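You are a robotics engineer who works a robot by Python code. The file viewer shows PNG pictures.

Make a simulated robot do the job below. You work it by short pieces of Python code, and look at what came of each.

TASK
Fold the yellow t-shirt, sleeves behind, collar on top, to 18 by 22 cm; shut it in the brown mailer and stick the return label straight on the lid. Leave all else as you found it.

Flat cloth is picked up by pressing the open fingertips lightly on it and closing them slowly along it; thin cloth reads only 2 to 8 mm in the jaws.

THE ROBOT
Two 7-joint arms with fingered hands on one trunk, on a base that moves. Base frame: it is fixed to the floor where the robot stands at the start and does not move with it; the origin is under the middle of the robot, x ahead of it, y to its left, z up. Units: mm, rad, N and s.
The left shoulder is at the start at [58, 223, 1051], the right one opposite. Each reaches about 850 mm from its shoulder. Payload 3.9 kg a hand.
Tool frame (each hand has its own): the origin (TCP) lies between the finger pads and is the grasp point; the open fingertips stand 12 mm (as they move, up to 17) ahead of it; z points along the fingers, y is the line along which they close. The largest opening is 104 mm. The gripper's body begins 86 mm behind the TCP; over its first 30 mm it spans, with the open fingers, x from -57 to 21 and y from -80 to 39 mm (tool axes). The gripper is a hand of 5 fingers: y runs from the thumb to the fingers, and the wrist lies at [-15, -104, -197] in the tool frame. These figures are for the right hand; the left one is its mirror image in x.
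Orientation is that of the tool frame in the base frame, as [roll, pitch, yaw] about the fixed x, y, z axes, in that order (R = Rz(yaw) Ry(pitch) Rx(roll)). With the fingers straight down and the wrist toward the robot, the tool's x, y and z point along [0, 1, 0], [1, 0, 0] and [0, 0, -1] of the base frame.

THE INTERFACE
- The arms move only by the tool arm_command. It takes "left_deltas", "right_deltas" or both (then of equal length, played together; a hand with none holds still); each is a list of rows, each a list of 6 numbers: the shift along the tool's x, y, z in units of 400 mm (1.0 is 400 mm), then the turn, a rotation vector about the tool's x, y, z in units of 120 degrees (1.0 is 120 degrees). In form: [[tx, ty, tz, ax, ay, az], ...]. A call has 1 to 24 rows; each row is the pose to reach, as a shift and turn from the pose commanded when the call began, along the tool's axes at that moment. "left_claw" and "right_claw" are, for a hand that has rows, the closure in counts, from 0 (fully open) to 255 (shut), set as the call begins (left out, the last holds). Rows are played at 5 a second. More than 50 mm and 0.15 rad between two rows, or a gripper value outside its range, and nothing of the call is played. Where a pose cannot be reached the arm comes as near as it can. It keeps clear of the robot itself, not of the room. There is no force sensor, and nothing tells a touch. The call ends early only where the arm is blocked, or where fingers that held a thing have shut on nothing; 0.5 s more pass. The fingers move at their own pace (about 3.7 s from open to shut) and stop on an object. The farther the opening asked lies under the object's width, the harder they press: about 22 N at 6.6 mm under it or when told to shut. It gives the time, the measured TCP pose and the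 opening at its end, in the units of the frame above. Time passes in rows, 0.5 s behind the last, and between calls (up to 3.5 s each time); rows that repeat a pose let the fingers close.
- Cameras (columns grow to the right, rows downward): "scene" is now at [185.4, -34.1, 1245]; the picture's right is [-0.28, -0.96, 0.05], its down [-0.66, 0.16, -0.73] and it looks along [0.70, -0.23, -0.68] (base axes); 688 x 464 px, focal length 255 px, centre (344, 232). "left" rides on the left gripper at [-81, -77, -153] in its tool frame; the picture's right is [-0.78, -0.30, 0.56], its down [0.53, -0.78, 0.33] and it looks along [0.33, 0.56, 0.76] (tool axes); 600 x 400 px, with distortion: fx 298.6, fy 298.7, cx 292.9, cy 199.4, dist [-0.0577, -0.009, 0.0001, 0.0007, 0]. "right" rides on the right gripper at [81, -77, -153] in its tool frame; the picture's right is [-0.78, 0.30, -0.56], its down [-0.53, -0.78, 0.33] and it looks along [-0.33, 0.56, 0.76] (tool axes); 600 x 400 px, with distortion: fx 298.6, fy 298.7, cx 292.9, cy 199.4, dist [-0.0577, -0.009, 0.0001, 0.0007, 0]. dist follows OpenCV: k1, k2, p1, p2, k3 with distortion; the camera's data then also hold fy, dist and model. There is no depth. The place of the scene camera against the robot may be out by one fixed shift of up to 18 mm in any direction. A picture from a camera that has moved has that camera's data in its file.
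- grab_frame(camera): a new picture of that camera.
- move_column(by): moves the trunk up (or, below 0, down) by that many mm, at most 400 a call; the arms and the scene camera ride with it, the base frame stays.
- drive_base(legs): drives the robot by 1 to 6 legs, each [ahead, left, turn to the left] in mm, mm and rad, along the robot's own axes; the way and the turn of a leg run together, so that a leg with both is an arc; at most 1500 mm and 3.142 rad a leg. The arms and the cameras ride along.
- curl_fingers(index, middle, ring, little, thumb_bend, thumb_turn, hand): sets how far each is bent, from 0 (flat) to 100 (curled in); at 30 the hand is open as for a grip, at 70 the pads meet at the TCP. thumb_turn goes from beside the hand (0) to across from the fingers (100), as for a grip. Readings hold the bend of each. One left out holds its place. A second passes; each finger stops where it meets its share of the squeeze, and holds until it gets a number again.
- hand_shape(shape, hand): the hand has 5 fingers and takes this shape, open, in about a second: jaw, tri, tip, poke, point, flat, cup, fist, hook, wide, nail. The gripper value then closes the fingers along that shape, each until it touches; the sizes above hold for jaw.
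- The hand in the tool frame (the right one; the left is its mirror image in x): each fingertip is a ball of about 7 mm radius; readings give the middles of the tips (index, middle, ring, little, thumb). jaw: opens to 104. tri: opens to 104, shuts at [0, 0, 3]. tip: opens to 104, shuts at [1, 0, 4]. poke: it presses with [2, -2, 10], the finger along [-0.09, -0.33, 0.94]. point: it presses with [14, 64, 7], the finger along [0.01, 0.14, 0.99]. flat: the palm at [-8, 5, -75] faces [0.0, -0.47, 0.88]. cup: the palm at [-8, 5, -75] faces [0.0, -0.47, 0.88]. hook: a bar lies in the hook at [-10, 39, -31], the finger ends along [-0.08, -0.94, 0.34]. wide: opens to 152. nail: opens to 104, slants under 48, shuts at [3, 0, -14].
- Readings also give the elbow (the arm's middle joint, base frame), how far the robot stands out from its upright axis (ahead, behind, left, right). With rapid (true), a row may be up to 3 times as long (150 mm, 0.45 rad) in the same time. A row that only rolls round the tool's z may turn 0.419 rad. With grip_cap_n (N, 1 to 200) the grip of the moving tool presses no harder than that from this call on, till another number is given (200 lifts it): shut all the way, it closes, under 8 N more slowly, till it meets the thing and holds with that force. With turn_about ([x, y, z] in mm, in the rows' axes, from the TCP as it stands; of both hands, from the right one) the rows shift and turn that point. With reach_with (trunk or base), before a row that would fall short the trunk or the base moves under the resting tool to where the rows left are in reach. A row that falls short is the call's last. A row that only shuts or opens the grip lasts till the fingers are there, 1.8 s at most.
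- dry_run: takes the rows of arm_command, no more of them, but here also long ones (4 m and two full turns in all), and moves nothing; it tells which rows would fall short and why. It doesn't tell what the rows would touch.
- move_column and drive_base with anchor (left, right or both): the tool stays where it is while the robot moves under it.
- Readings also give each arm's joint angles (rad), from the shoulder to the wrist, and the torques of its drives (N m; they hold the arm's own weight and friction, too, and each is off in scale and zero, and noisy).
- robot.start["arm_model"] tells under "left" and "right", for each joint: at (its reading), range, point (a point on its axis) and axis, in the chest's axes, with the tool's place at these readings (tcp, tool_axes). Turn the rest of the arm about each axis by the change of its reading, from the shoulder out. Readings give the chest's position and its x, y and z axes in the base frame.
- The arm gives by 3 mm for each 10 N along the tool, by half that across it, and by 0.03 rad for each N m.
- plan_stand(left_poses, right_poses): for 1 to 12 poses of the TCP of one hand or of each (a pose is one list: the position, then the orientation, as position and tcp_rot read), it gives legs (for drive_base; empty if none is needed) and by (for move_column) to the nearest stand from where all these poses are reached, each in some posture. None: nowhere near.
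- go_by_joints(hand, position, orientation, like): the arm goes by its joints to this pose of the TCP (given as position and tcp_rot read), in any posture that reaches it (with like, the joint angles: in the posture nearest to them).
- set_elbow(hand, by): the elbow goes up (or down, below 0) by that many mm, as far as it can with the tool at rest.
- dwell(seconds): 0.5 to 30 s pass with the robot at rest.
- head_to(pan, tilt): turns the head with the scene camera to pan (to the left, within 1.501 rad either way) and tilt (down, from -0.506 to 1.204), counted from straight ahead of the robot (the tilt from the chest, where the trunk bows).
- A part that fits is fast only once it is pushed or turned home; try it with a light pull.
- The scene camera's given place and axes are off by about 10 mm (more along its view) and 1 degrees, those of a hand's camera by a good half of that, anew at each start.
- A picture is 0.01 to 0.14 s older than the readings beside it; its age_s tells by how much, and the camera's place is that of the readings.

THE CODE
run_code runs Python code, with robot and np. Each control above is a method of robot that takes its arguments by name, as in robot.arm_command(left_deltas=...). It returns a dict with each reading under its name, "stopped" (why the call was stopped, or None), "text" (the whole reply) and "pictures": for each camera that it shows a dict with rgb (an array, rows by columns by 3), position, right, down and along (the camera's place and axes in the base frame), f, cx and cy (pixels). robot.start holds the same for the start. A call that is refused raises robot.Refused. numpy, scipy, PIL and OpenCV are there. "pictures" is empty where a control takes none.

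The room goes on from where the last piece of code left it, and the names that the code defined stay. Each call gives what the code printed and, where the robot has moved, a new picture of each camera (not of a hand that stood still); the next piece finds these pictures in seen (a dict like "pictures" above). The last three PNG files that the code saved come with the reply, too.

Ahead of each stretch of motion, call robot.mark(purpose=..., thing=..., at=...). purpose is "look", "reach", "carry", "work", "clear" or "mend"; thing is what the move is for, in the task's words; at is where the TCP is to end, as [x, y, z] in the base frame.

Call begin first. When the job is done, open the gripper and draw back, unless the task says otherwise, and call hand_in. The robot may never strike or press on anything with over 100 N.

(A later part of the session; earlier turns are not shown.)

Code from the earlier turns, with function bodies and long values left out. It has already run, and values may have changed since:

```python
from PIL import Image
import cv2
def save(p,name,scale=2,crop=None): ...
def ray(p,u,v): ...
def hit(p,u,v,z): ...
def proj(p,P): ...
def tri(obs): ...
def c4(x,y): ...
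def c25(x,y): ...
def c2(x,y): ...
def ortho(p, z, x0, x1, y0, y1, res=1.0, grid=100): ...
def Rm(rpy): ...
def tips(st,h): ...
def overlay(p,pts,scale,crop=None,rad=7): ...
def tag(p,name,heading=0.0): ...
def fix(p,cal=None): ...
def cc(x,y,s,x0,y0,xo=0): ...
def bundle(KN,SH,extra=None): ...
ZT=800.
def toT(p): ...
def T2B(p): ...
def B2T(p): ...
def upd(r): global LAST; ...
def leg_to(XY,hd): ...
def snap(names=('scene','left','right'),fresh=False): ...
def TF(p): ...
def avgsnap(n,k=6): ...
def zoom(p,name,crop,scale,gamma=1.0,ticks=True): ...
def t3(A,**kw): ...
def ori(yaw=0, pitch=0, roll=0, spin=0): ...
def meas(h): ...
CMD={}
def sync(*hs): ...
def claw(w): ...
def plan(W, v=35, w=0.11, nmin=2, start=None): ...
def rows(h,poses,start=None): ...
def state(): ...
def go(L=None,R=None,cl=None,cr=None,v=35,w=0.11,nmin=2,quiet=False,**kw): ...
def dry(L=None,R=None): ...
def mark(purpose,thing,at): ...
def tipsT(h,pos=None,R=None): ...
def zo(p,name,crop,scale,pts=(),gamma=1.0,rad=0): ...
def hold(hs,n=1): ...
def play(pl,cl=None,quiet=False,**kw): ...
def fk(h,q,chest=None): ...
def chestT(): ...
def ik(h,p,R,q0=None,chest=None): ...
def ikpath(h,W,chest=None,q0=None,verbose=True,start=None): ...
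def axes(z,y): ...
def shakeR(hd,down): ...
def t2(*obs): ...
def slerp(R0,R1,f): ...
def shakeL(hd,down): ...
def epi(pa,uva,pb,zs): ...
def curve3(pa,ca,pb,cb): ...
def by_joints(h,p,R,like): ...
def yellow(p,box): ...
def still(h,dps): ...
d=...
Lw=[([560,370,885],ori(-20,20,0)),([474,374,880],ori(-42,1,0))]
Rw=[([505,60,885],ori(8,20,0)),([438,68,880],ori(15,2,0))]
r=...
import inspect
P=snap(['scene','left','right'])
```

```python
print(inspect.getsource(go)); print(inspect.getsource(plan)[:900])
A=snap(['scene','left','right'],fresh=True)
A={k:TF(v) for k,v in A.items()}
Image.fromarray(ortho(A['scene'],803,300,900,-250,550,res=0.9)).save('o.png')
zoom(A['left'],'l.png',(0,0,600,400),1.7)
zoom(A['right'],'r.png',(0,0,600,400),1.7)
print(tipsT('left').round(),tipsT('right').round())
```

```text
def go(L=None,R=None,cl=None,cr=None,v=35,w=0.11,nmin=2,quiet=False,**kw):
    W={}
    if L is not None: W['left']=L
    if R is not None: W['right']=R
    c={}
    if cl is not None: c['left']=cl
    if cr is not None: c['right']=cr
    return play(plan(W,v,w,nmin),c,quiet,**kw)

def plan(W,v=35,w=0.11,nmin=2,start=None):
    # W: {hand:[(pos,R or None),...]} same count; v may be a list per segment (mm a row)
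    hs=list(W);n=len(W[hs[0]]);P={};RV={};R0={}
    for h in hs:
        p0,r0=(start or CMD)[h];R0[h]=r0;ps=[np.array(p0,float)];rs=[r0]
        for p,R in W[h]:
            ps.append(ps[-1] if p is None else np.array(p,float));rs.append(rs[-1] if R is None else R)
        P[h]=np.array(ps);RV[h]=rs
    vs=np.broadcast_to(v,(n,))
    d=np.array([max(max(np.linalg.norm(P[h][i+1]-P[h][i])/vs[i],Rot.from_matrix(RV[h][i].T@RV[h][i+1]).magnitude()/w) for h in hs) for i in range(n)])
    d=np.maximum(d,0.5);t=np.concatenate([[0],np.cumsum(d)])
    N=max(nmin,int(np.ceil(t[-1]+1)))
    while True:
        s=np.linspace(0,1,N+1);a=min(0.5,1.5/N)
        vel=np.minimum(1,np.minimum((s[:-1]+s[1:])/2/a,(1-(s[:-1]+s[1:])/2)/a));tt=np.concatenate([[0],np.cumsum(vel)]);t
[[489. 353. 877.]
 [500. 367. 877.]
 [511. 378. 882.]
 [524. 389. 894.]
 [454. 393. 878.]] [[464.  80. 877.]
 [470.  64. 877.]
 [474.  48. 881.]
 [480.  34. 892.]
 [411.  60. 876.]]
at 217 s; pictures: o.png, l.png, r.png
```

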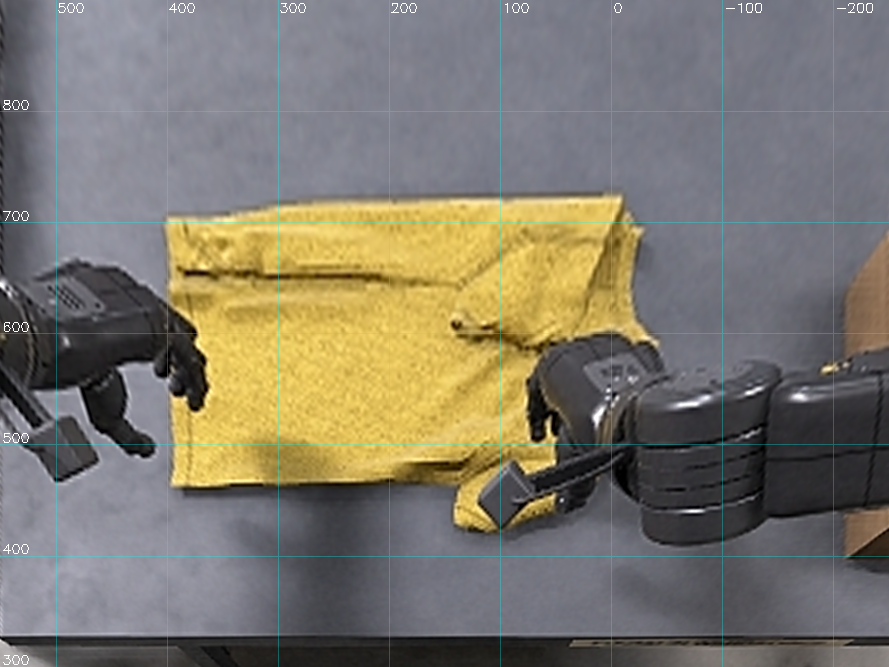

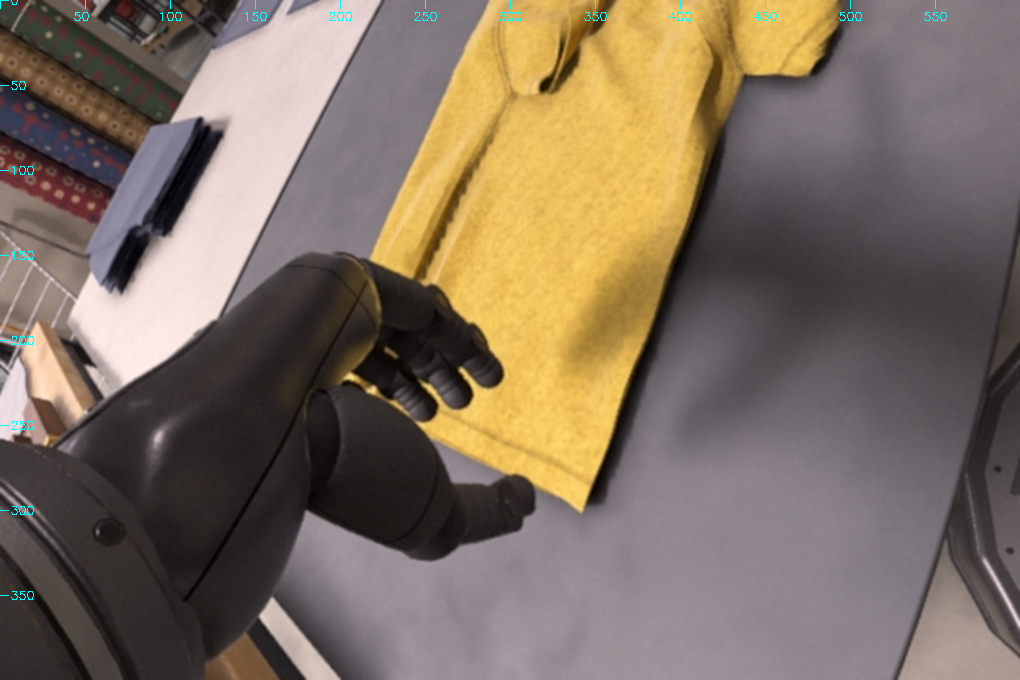

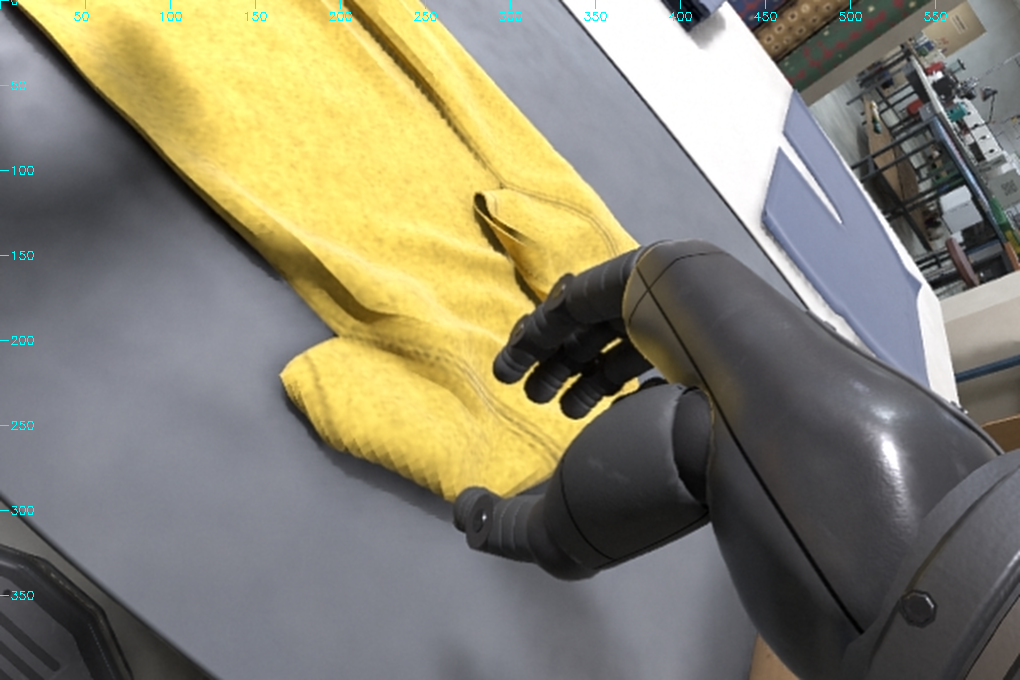

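```python
a=ortho(A['left'],804,400,600,280,460,res=0.3,grid=20)
b=ortho(A['right'],808,380,580,-20,180,res=0.3,grid=20)
def dots(im,P,x1,y1,res,r=7):
    for p in P:
        cv2.circle(im,(int((y1-p[1])/res),int((x1-p[0])/res)),int(r/res),(255,0,0),1)
    return im
dots(a,tipsT('left',(478,373,810.5)),600,460,0.3)
dots(b,tipsT('right',(446,70,811)),580,180,0.3)
Image.fromarray(np.hstack([a,b])).save('o.png')
```

```text
at 217 s; pictures: o.png
```

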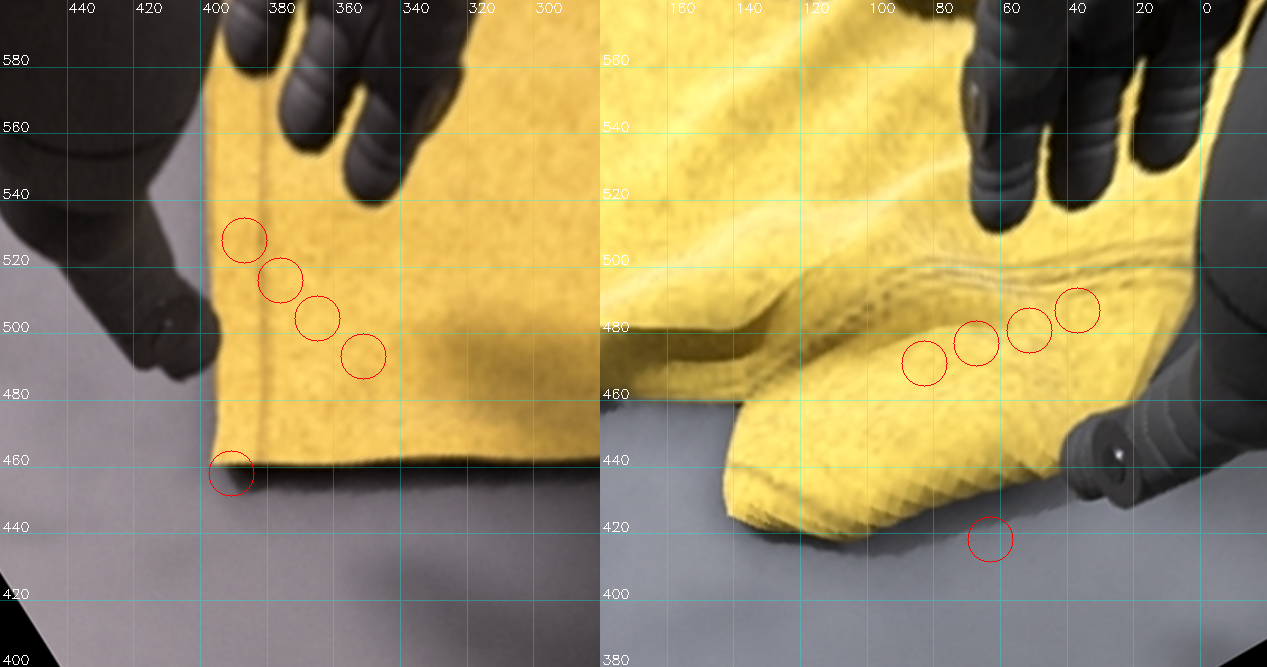

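```python
mark('reach','yellow t-shirt',(481,373,810.5))
go(L=[((481,373,830),None),((481,373,810.5),None)],R=[((440,70,830),None),((440,70,811),None)],v=[25,10])
A=snap(['left','right'],fresh=True);A={k:TF(v) for k,v in A.items()}
Image.fromarray(np.hstack([zoom(A['left'],None,(200,150,400,350),3),zoom(A['right'],None,(200,150,400,350),3)])).save('h.png')
```

```text
left [480.5 373.1 813.8] err [-0.5  0.1  3.3] rot err 0.005 w 35.1 q [ 0.68  0.86 -1.12  1.63  1.02 -0.68 -0.04] elb [ 178.  633. 1090.]
right [441.5  69.4 813.6] err [ 1.5 -0.6  2.6] rot err 0.010 w 41.8 q [ 1.28  0.62 -2.08  1.87  0.24 -0.92  1.68] elb [ 291. -226. 1172.]
t 218.5 chest [ -12.  173. 1262.] [-376.0, 16.0]
at 218 s; pictures: scene, right, left, h.png
```

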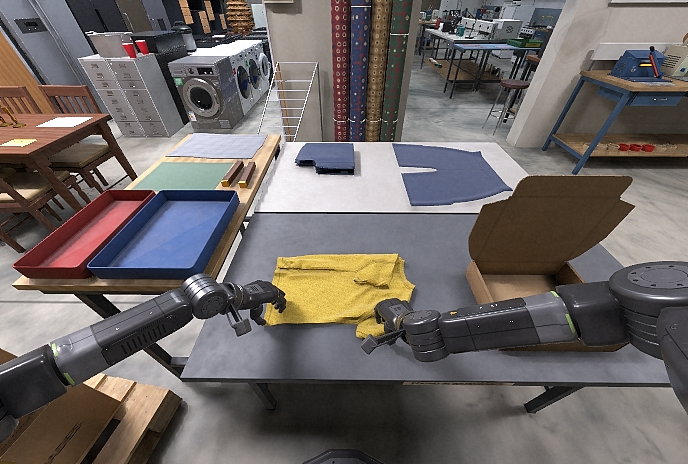

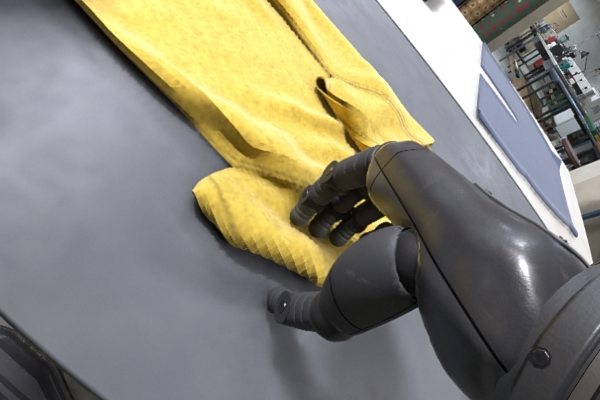

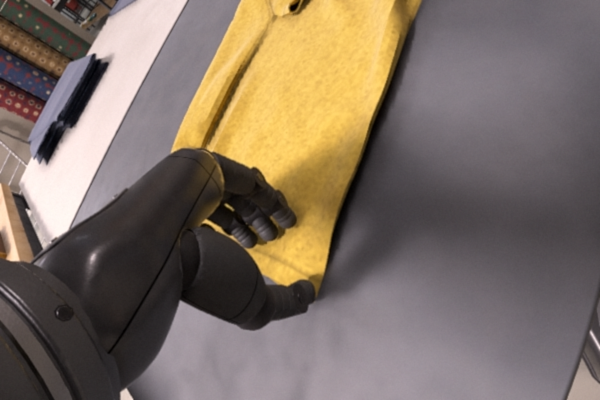

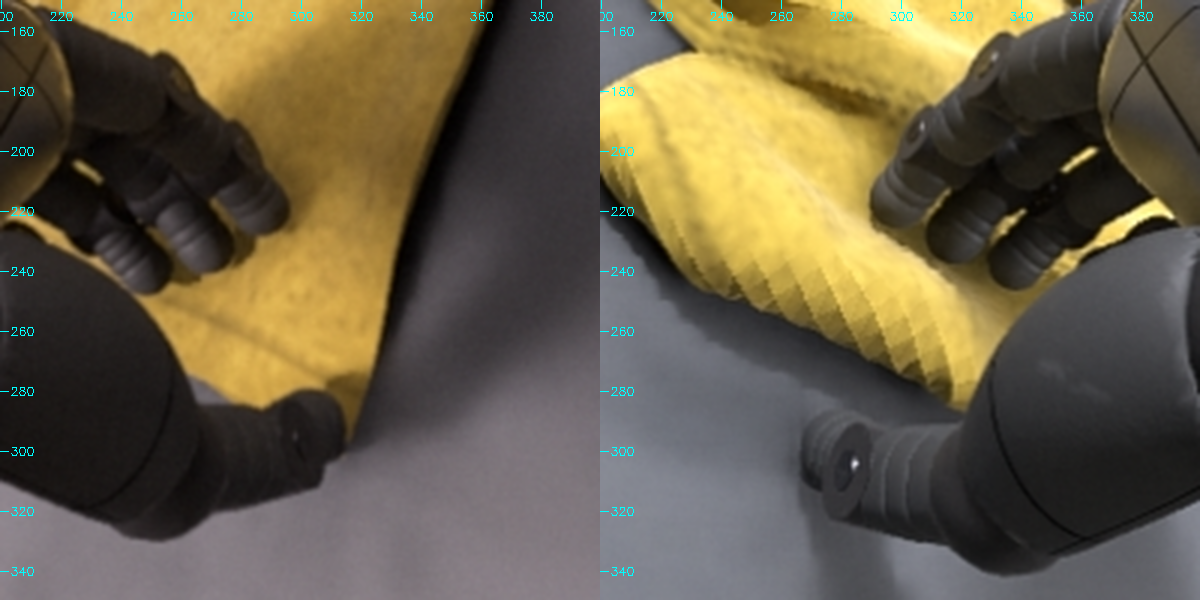

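```python
play(hold(['left','right'],2),{'left':255,'right':255})
mark('work','yellow t-shirt',(560,373,850))
go(L=[((483,373,826),None),((490,373,842),ori(-40,-3,0))],R=[((442,70,830),None),((452,70,855),ori(15,-3,0))],v=[10,14])
A=snap(['scene','left','right'],fresh=True);A={k:TF(v) for k,v in A.items()}
Image.fromarray(np.hstack([zoom(A['left'],None,(200,150,400,350),3),zoom(A['right'],None,(200,150,400,350),3)])).save('h.png')
```

```text
left [480.4 372.4 813.9] err [-0.6 -0.6  3.4] rot err 0.002 w 0.0 q [ 0.68  0.86 -1.12  1.63  1.02 -0.68 -0.04] elb [ 178.  633. 1090.]
right [441.6  70.1 814.7] err [1.6 0.1 3.7] rot err 0.010 w 0.0 q [ 1.28  0.62 -2.08  1.87  0.24 -0.92  1.68] elb [ 291. -226. 1173.]
t 220.8 chest [ -12.  173. 1262.] [-376.0, 16.0]
left [489.5 373.5 843.3] err [-0.5  0.5  1.3] rot err 0.005 w 0.0 q [ 0.76  0.85 -1.11  1.66  1.02 -0.84  0.04] elb [ 193.  629. 1101.]
right [452.9  69.3 855.6] err [ 0.9 -0.7  0.6] rot err 0.007 w 0.0 q [ 1.44  0.61 -2.09  1.9   0.53 -0.91  1.55] elb [ 302. -223. 1215.]
t 222.5 chest [ -10.  173. 1262.] [-376.0, 16.0]
at 224 s; pictures: scene, right, left, h.png
```

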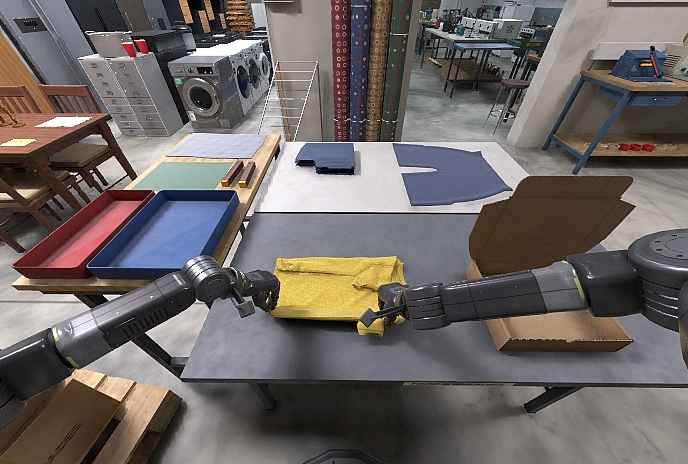

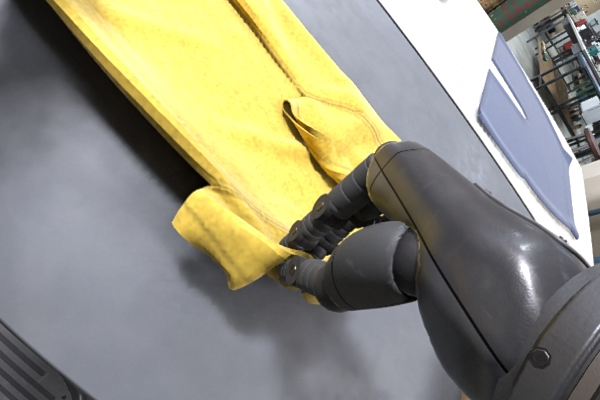

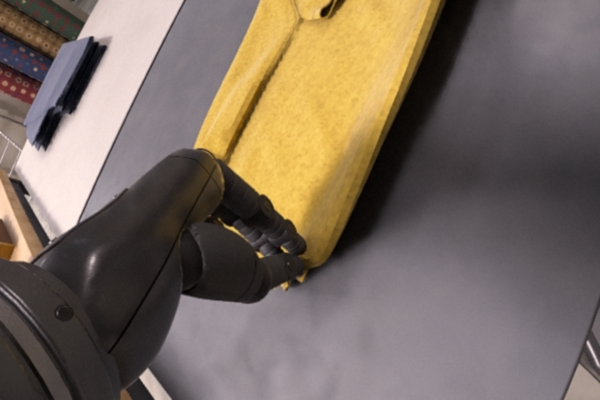

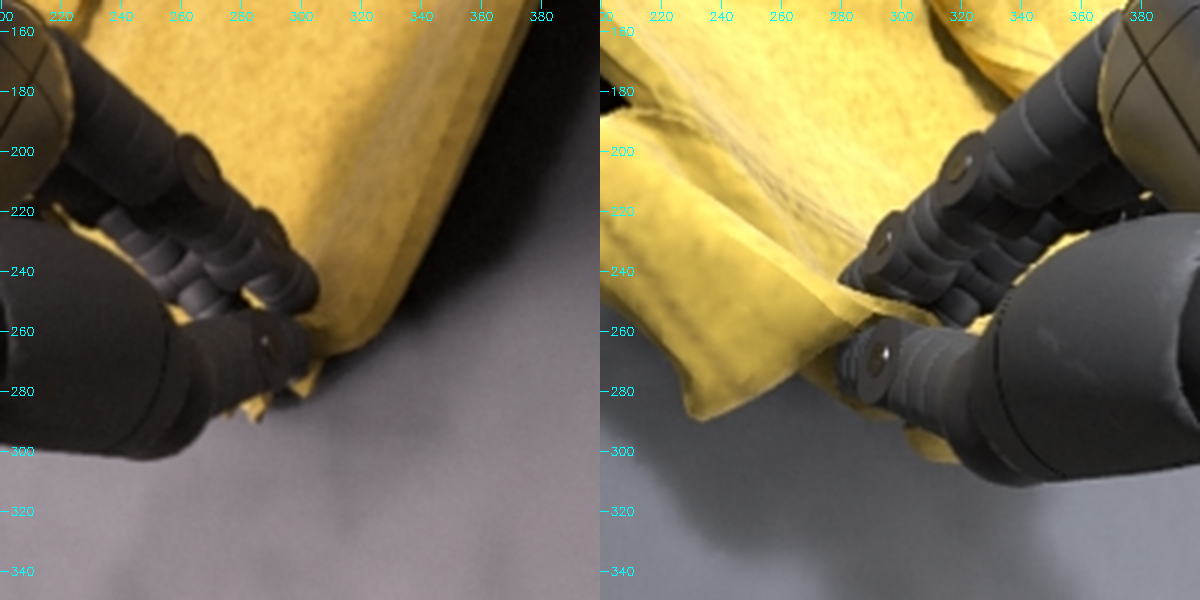

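```python
S=TF(avgsnap('scene',4))
zoom(S,'s.png',(250,235,440,350),6)
Image.fromarray(ortho(S,803,350,800,-100,500,res=0.6)).save('o.png')
zoom(A['right'],'r.png',(100,100,400,330),3.5)
```

```text
at 229 s; pictures: s.png, o.png, r.png
```

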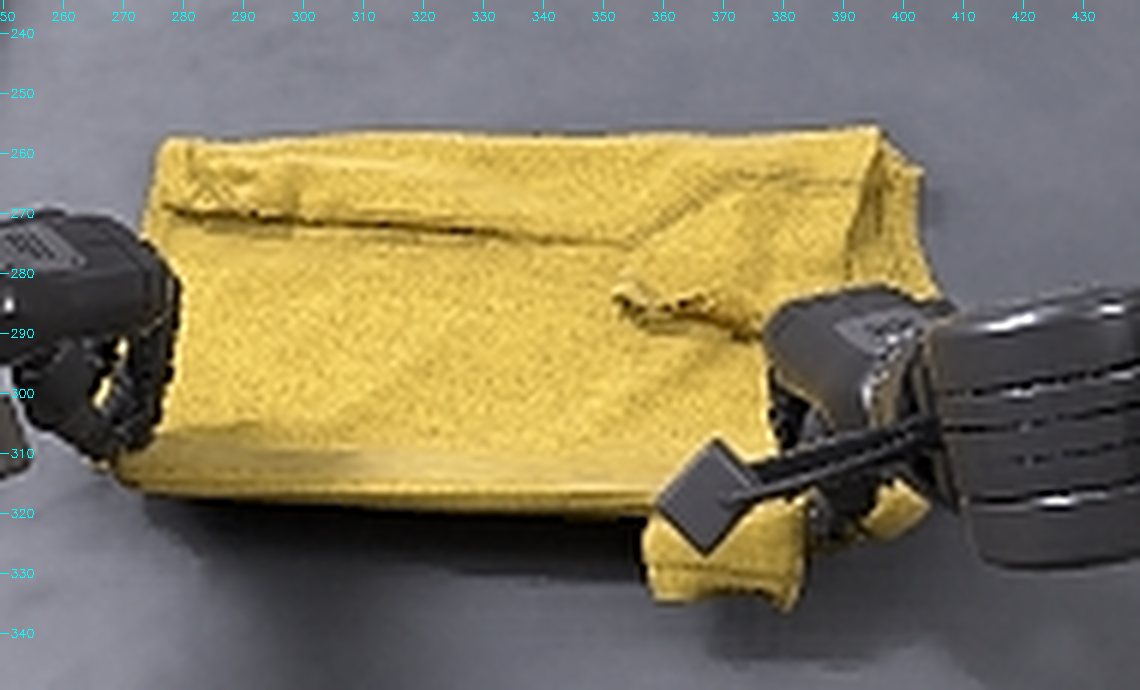

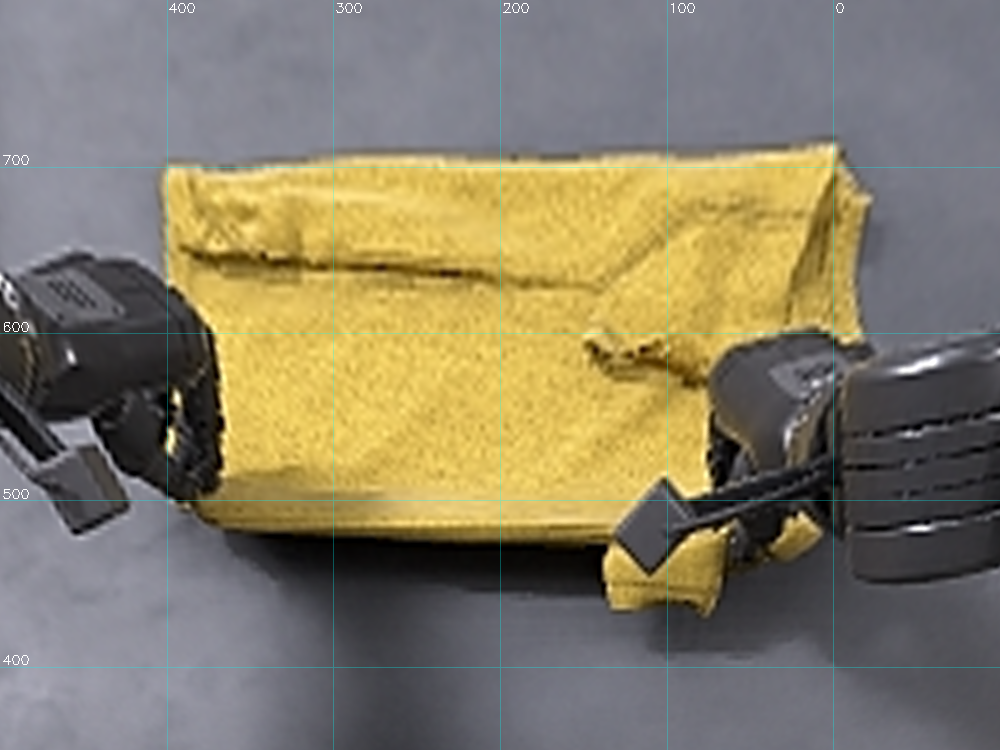

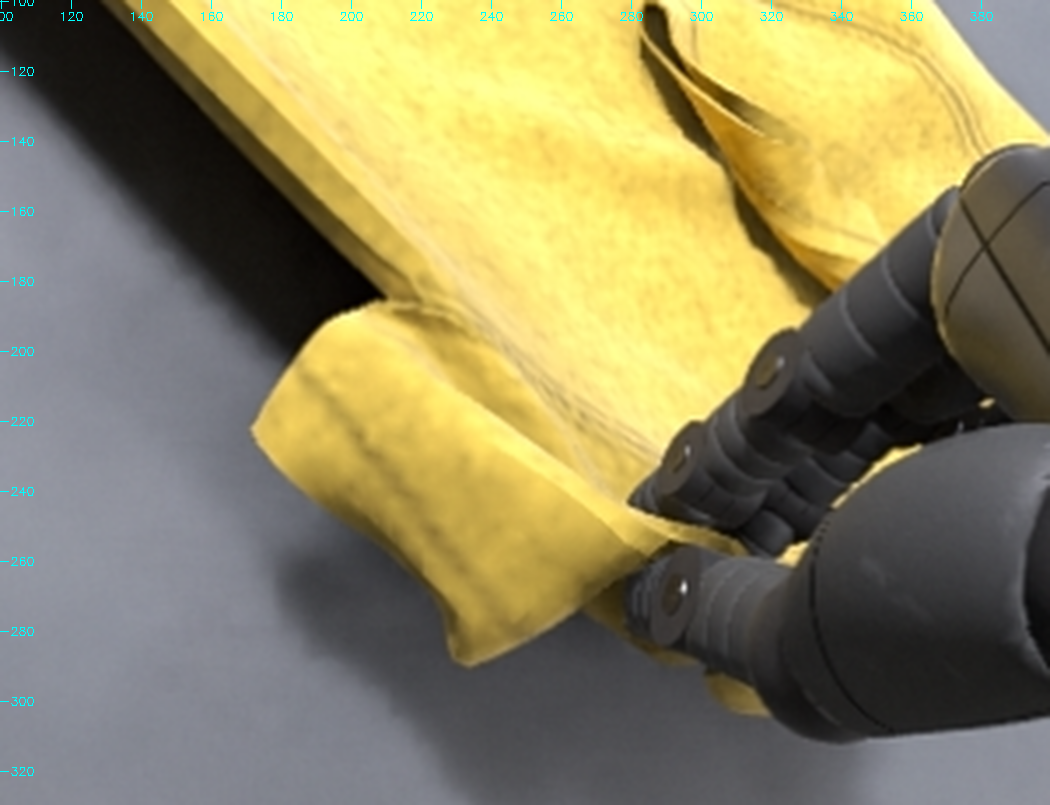

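```python
L=[((503,373,851),ori(-38,-10,0)),((525,373,854),ori(-35,-20,0)),((543,373,843),ori(-32,-28,0)),((552,373,830),ori(-30,-32,0))]
R=[((485,69,874),ori(15,-10,0)),((530,68,880),ori(15,-20,0)),((570,67,864),ori(15,-28,0)),((592,66,838),ori(15,-32,0))]
ikpath('left',L);ikpath('right',R)
r=dry(L=L,R=R)
```

```text
left [503. 373. 851.] err 0.0 q [ 0.85  0.76 -1.14  1.57  1.04 -1.    0.06] margin 0.95 j4 elb [ 221.  611. 1103.] wr [ 478.  412. 1014.]
left [525. 373. 854.] err 0.0 q [ 0.99  0.63 -1.21  1.36  1.1  -1.17  0.06] margin 0.83 j6 elb [ 262.  575. 1115.] wr [ 522.  394. 1022.]
left [543. 373. 843.] err 0.0 q [ 1.08  0.49 -1.29  1.09  1.16 -1.25  0.02] margin 0.76 j6 elb [ 293.  533. 1125.] wr [ 559.  381. 1012.]
left [552. 373. 830.] err 0.0 q [ 1.11  0.39 -1.35  0.9   1.21 -1.25 -0.02] margin 0.75 j6 elb [ 308.  504. 1129.] wr [577. 376. 998.]
right [485.  69. 874.] err 0.0 q [ 1.28  0.61 -1.75  1.73  0.84 -1.02  1.1 ] margin 0.79 j4 elb [ 294. -221. 1180.] wr [ 447.   43. 1037.]
right [530.  68. 880.] err 0.0 q [ 1.26  0.47 -1.59  1.38  1.12 -1.13  0.74] margin 0.87 j2 elb [ 314. -180. 1169.] wr [ 520.   50. 1049.]
right [570.  67. 864.] err 0.0 q [ 1.24  0.26 -1.52  0.92  1.27 -1.21  0.43] margin 0.67 j2 elb [ 332. -115. 1158.] wr [ 583.   55. 1033.]
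right [592.  66. 838.] err 0.1 q [ 1.22  0.02 -1.46  0.38  1.33 -1.19  0.12] margin 0.35 j4 elb [ 336.  -34. 1151.] wr [ 616.   57. 1006.]
every row is in reach
left fingertips at the last pose, as now bent (base frame): [[387.0, 536.0, 826.0], [390.0, 552.0, 825.0], [393.0, 569.0, 831.0], [403.0, 583.0, 840.0], [379.0, 544.0, 832.0]]
right fingertips at the last pose, as now bent (base frame): [[530.0, 272.0, 834.0], [539.0, 257.0, 833.0], [548.0, 244.0, 838.0], [565.0, 236.0, 848.0], [525.0, 260.0, 840.0]]
at 232 s; pictures: scene
```

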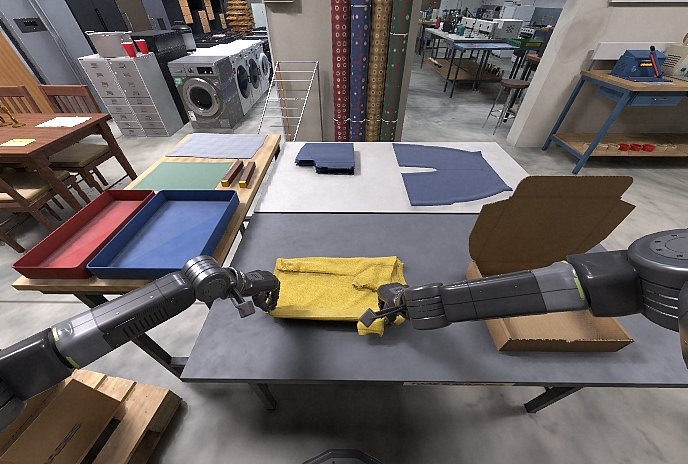

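```python
R=[((485,69,874),ori(15,-9,0)),((530,68,880),ori(15,-17,0)),((570,67,864),ori(15,-22,0)),((592,66,838),ori(15,-24,0))]
mark('work','yellow t-shirt',(552,373,830))
go(L=L,R=R,v=20)
A=snap(['scene','left','right'],fresh=True);A={k:TF(v) for k,v in A.items()}
S=TF(avgsnap('scene',3))
Image.fromarray(ortho(S,803,400,800,-100,500,res=0.6,grid=50)).save('o.png')
```

```text
left [551.5 373.3 831.6] err [-0.5  0.3  1.6] rot err 0.004 w 0.0 q [ 1.05  0.39 -1.21  0.94  1.09 -1.32 -0.02] elb [ 301.  504. 1115.]
right [592.4  65.6 837.9] err [ 0.4 -0.4 -0.1] rot err 0.008 w 0.0 q [ 1.38  0.2  -1.97  0.83  1.62 -0.9   0.42] elb [ 345.  -99. 1192.]
t 234.5 chest [  -9.  173. 1262.] [-376.0, 16.0]
at 237 s; pictures: scene, right, left, o.png
```

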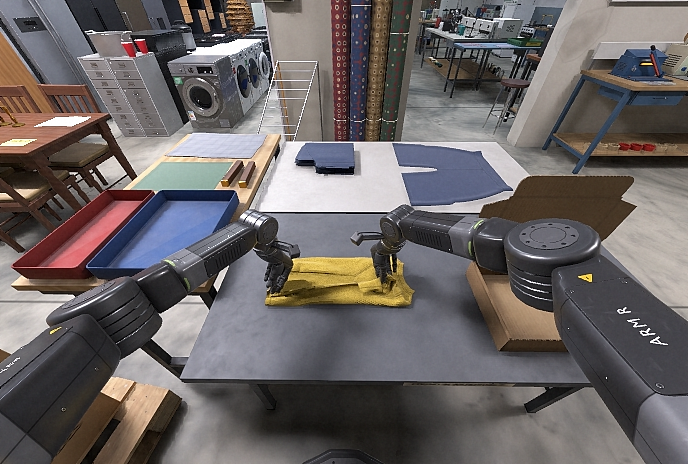

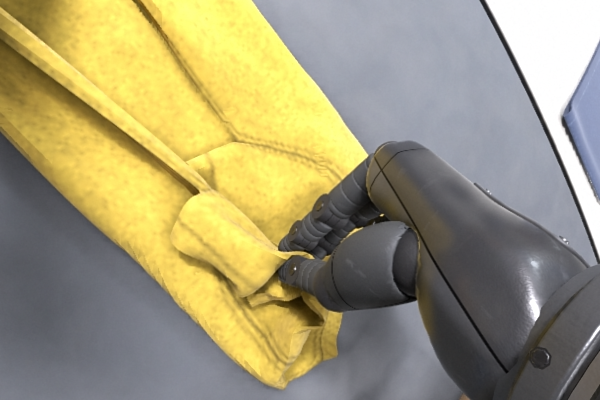

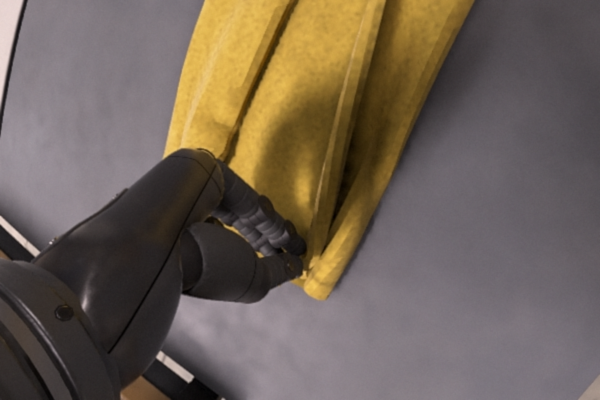

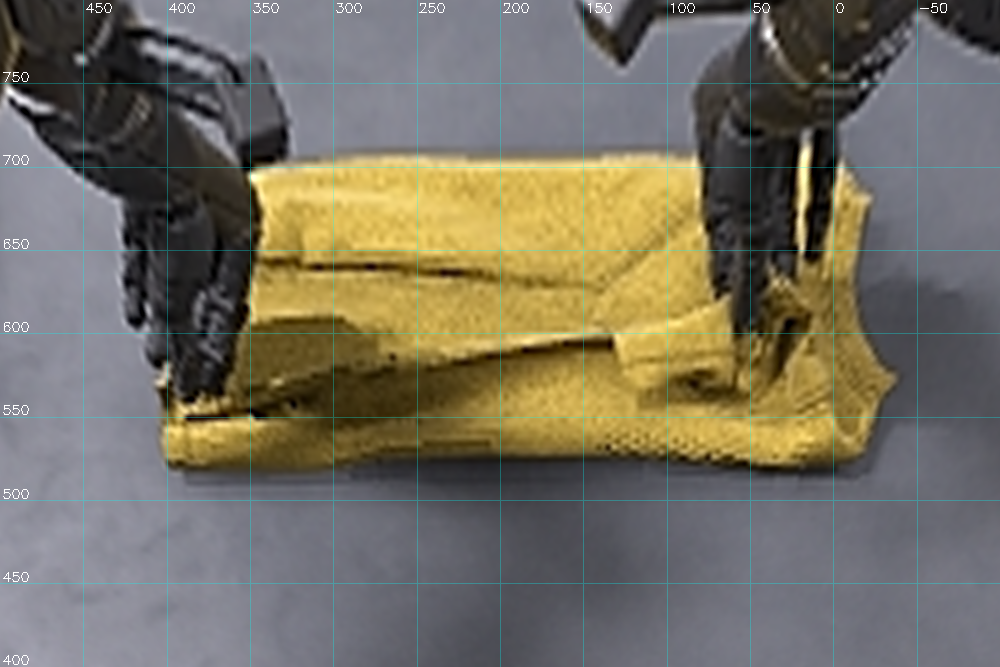

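```python
zoom(A['left'],'l.png',(220,0,480,320),3.2)
zoom(A['right'],'r.png',(0,0,400,400),2.5)
zoom(S,'s.png',(250,240,430,320),6)
```

```text
at 237 s; pictures: l.png, r.png, s.png
```

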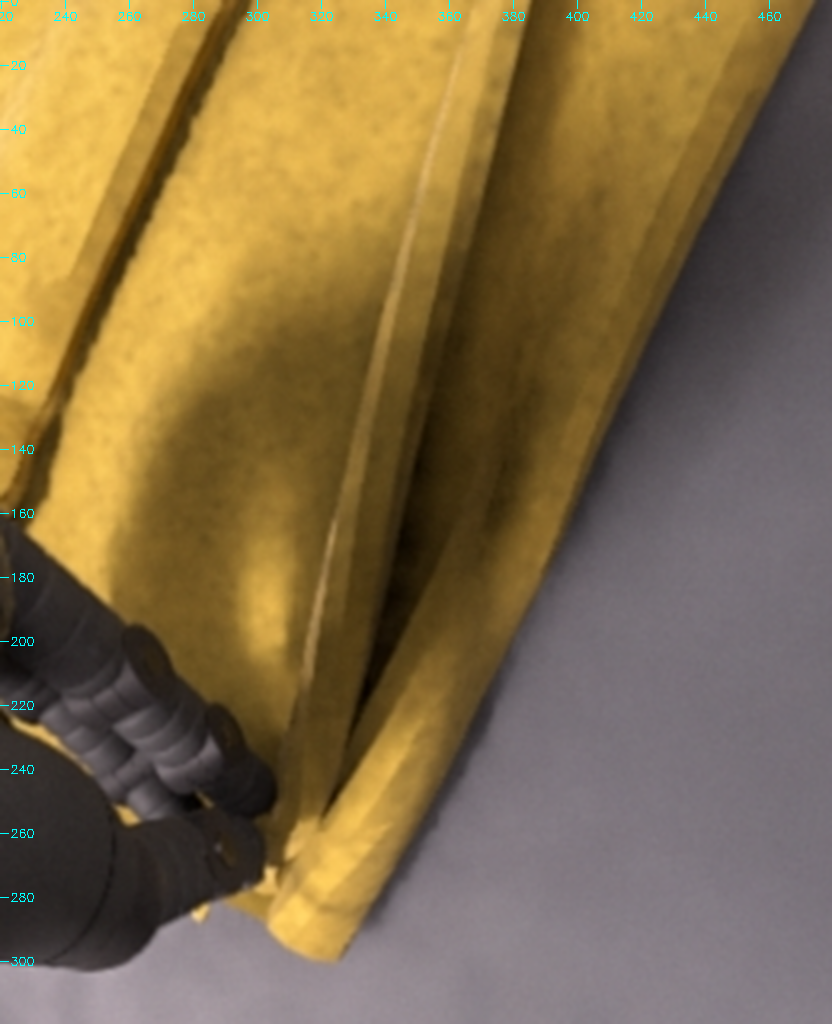

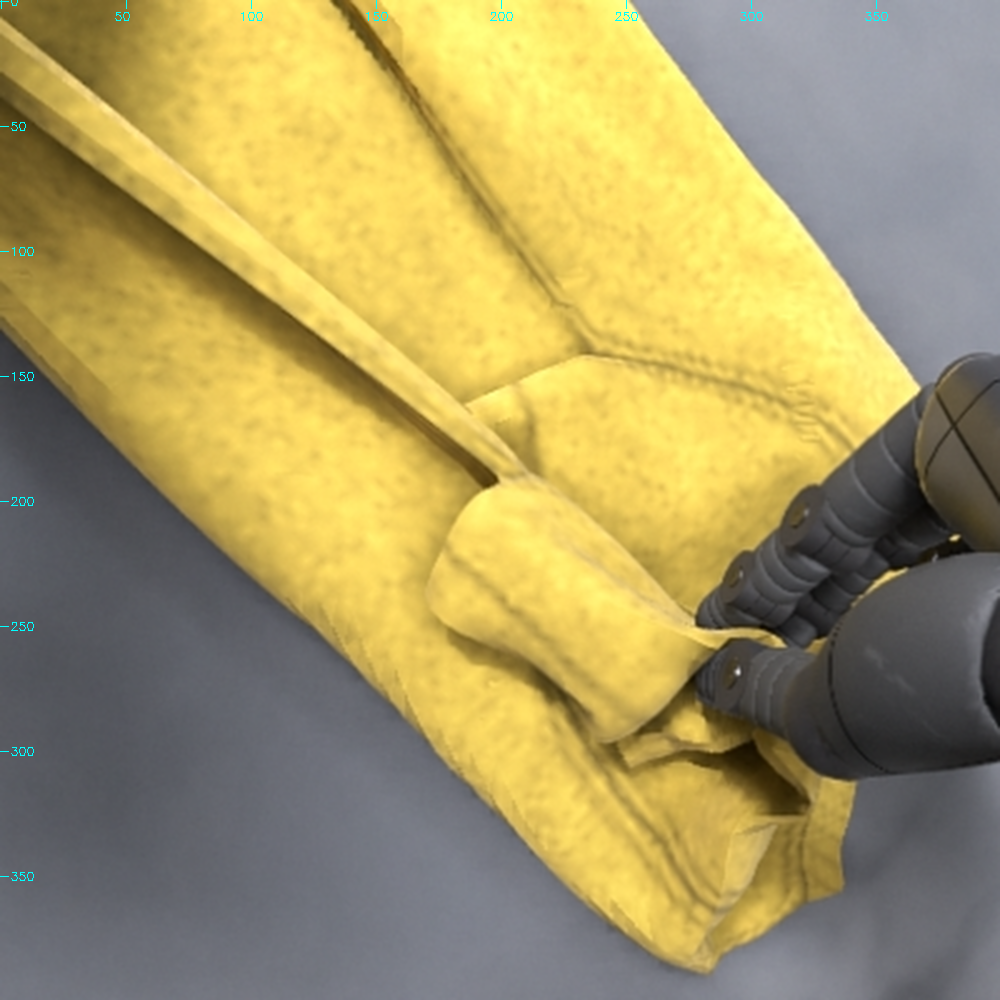

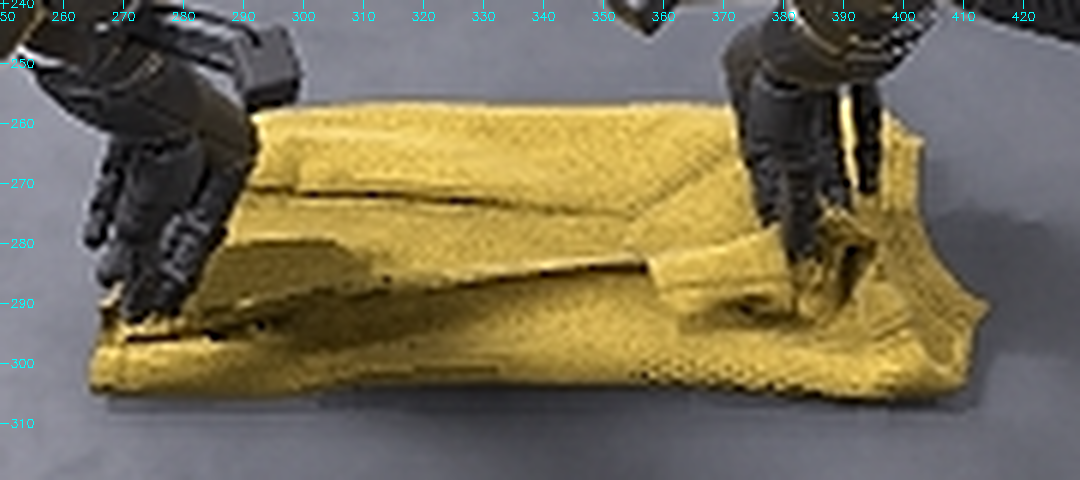

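```python
a=ortho(A['left'],808,480,760,150,450,res=0.5,grid=20)
b=ortho(A['right'],808,480,760,-70,300,res=0.5,grid=20)
Image.fromarray(np.hstack([a,b])).save('o.png')
print(A['left']['position'],A['right']['position'],S['position'])
print(t3(A,right=(199,192),scene=(357.5,283.5)))
print(t3(A,right=(283,388),scene=(408,306)))
```

```text
[ 520.01  289.16 1011.3 ] [ 562.49  142.28 1008.52] [ 124.28  168.43 1448.25]
(array([576.5, 133.3, 830.7]), [0.1, 0.1])
(array([521.6, -12.1, 805.4]), [3.5, 3.5])
at 237 s; pictures: o.png
```

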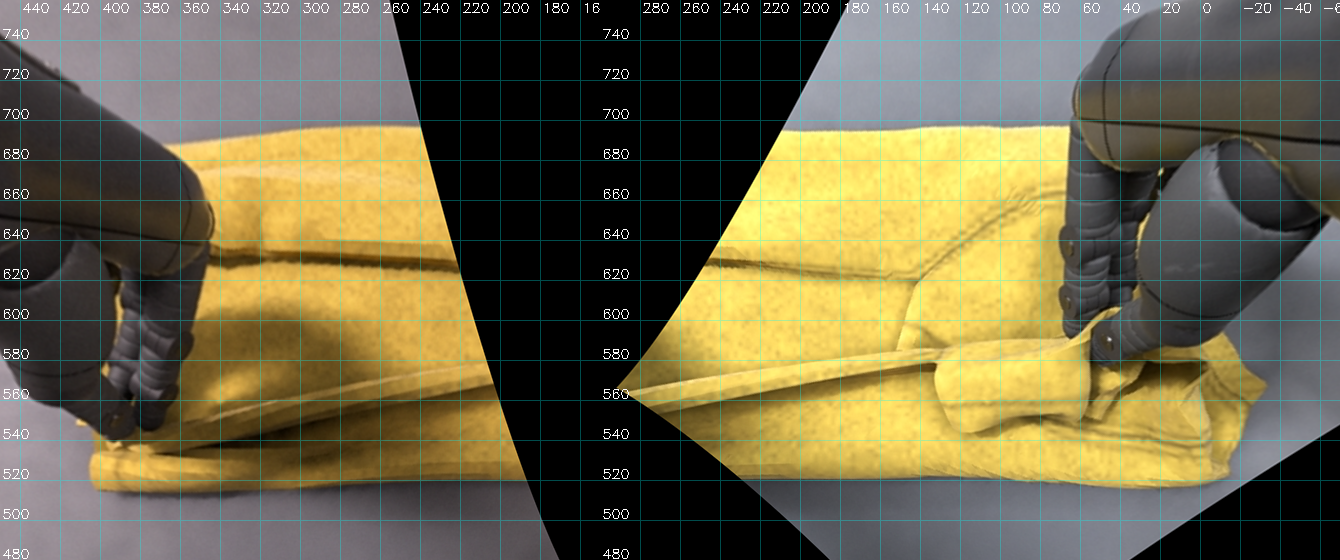

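```python
mark('work','yellow t-shirt',(558,373,821))
go(L=[((558,373,821),ori(-30,-35,0))],R=[((603,66,825),ori(15,-25,0))],v=7)
mark('clear','yellow t-shirt',(562,373,834))
pl={'left':still('left',[(0.3*i,0,1.5*i) for i in range(1,9)]),'right':still('right',[(0.3*i,0,1.3*i) for i in range(1,9)])}
play(pl,{'left':claw(40),'right':claw(42)})
A=snap(['scene','left','right'],fresh=True);A={k:TF(v) for k,v in A.items()}
Image.fromarray(np.hstack([zoom(A['left'],None,(200,130,400,350),3),zoom(A['right'],None,(170,130,370,350),3)])).save('h.png')
```

```text
left [557.  374.4 821.6] err [-1.   1.4  0.6] rot err 0.003 w 0.0 q [ 1.07  0.31 -1.21  0.77  1.11 -1.32 -0.1 ] elb [ 311.  478. 1117.]
right [604.3  65.9 825.5] err [ 1.3 -0.1  0.5] rot err 0.006 w 0.0 q [ 1.32  0.12 -1.93  0.62  1.67 -0.94  0.28] elb [ 343.  -69. 1173.]
t 239.7 chest [  -9.  173. 1262.] [-376.0, 16.0]
left [559.5 374.2 833.9] err [-0.9  1.2  0.9] rot err 0.002 w 41.4 q [ 1.09  0.32 -1.21  0.79  1.11 -1.35 -0.09] elb [ 312.  481. 1121.]
right [606.1  66.1 836.1] err [0.7 0.1 0.7] rot err 0.007 w 40.7 q [ 1.34  0.13 -1.92  0.64  1.67 -0.95  0.29] elb [ 345.  -73. 1180.]
t 242.7 chest [  -8.  173. 1262.] [-376.0, 16.0]
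at 243 s; pictures: scene, right, left, h.png
```

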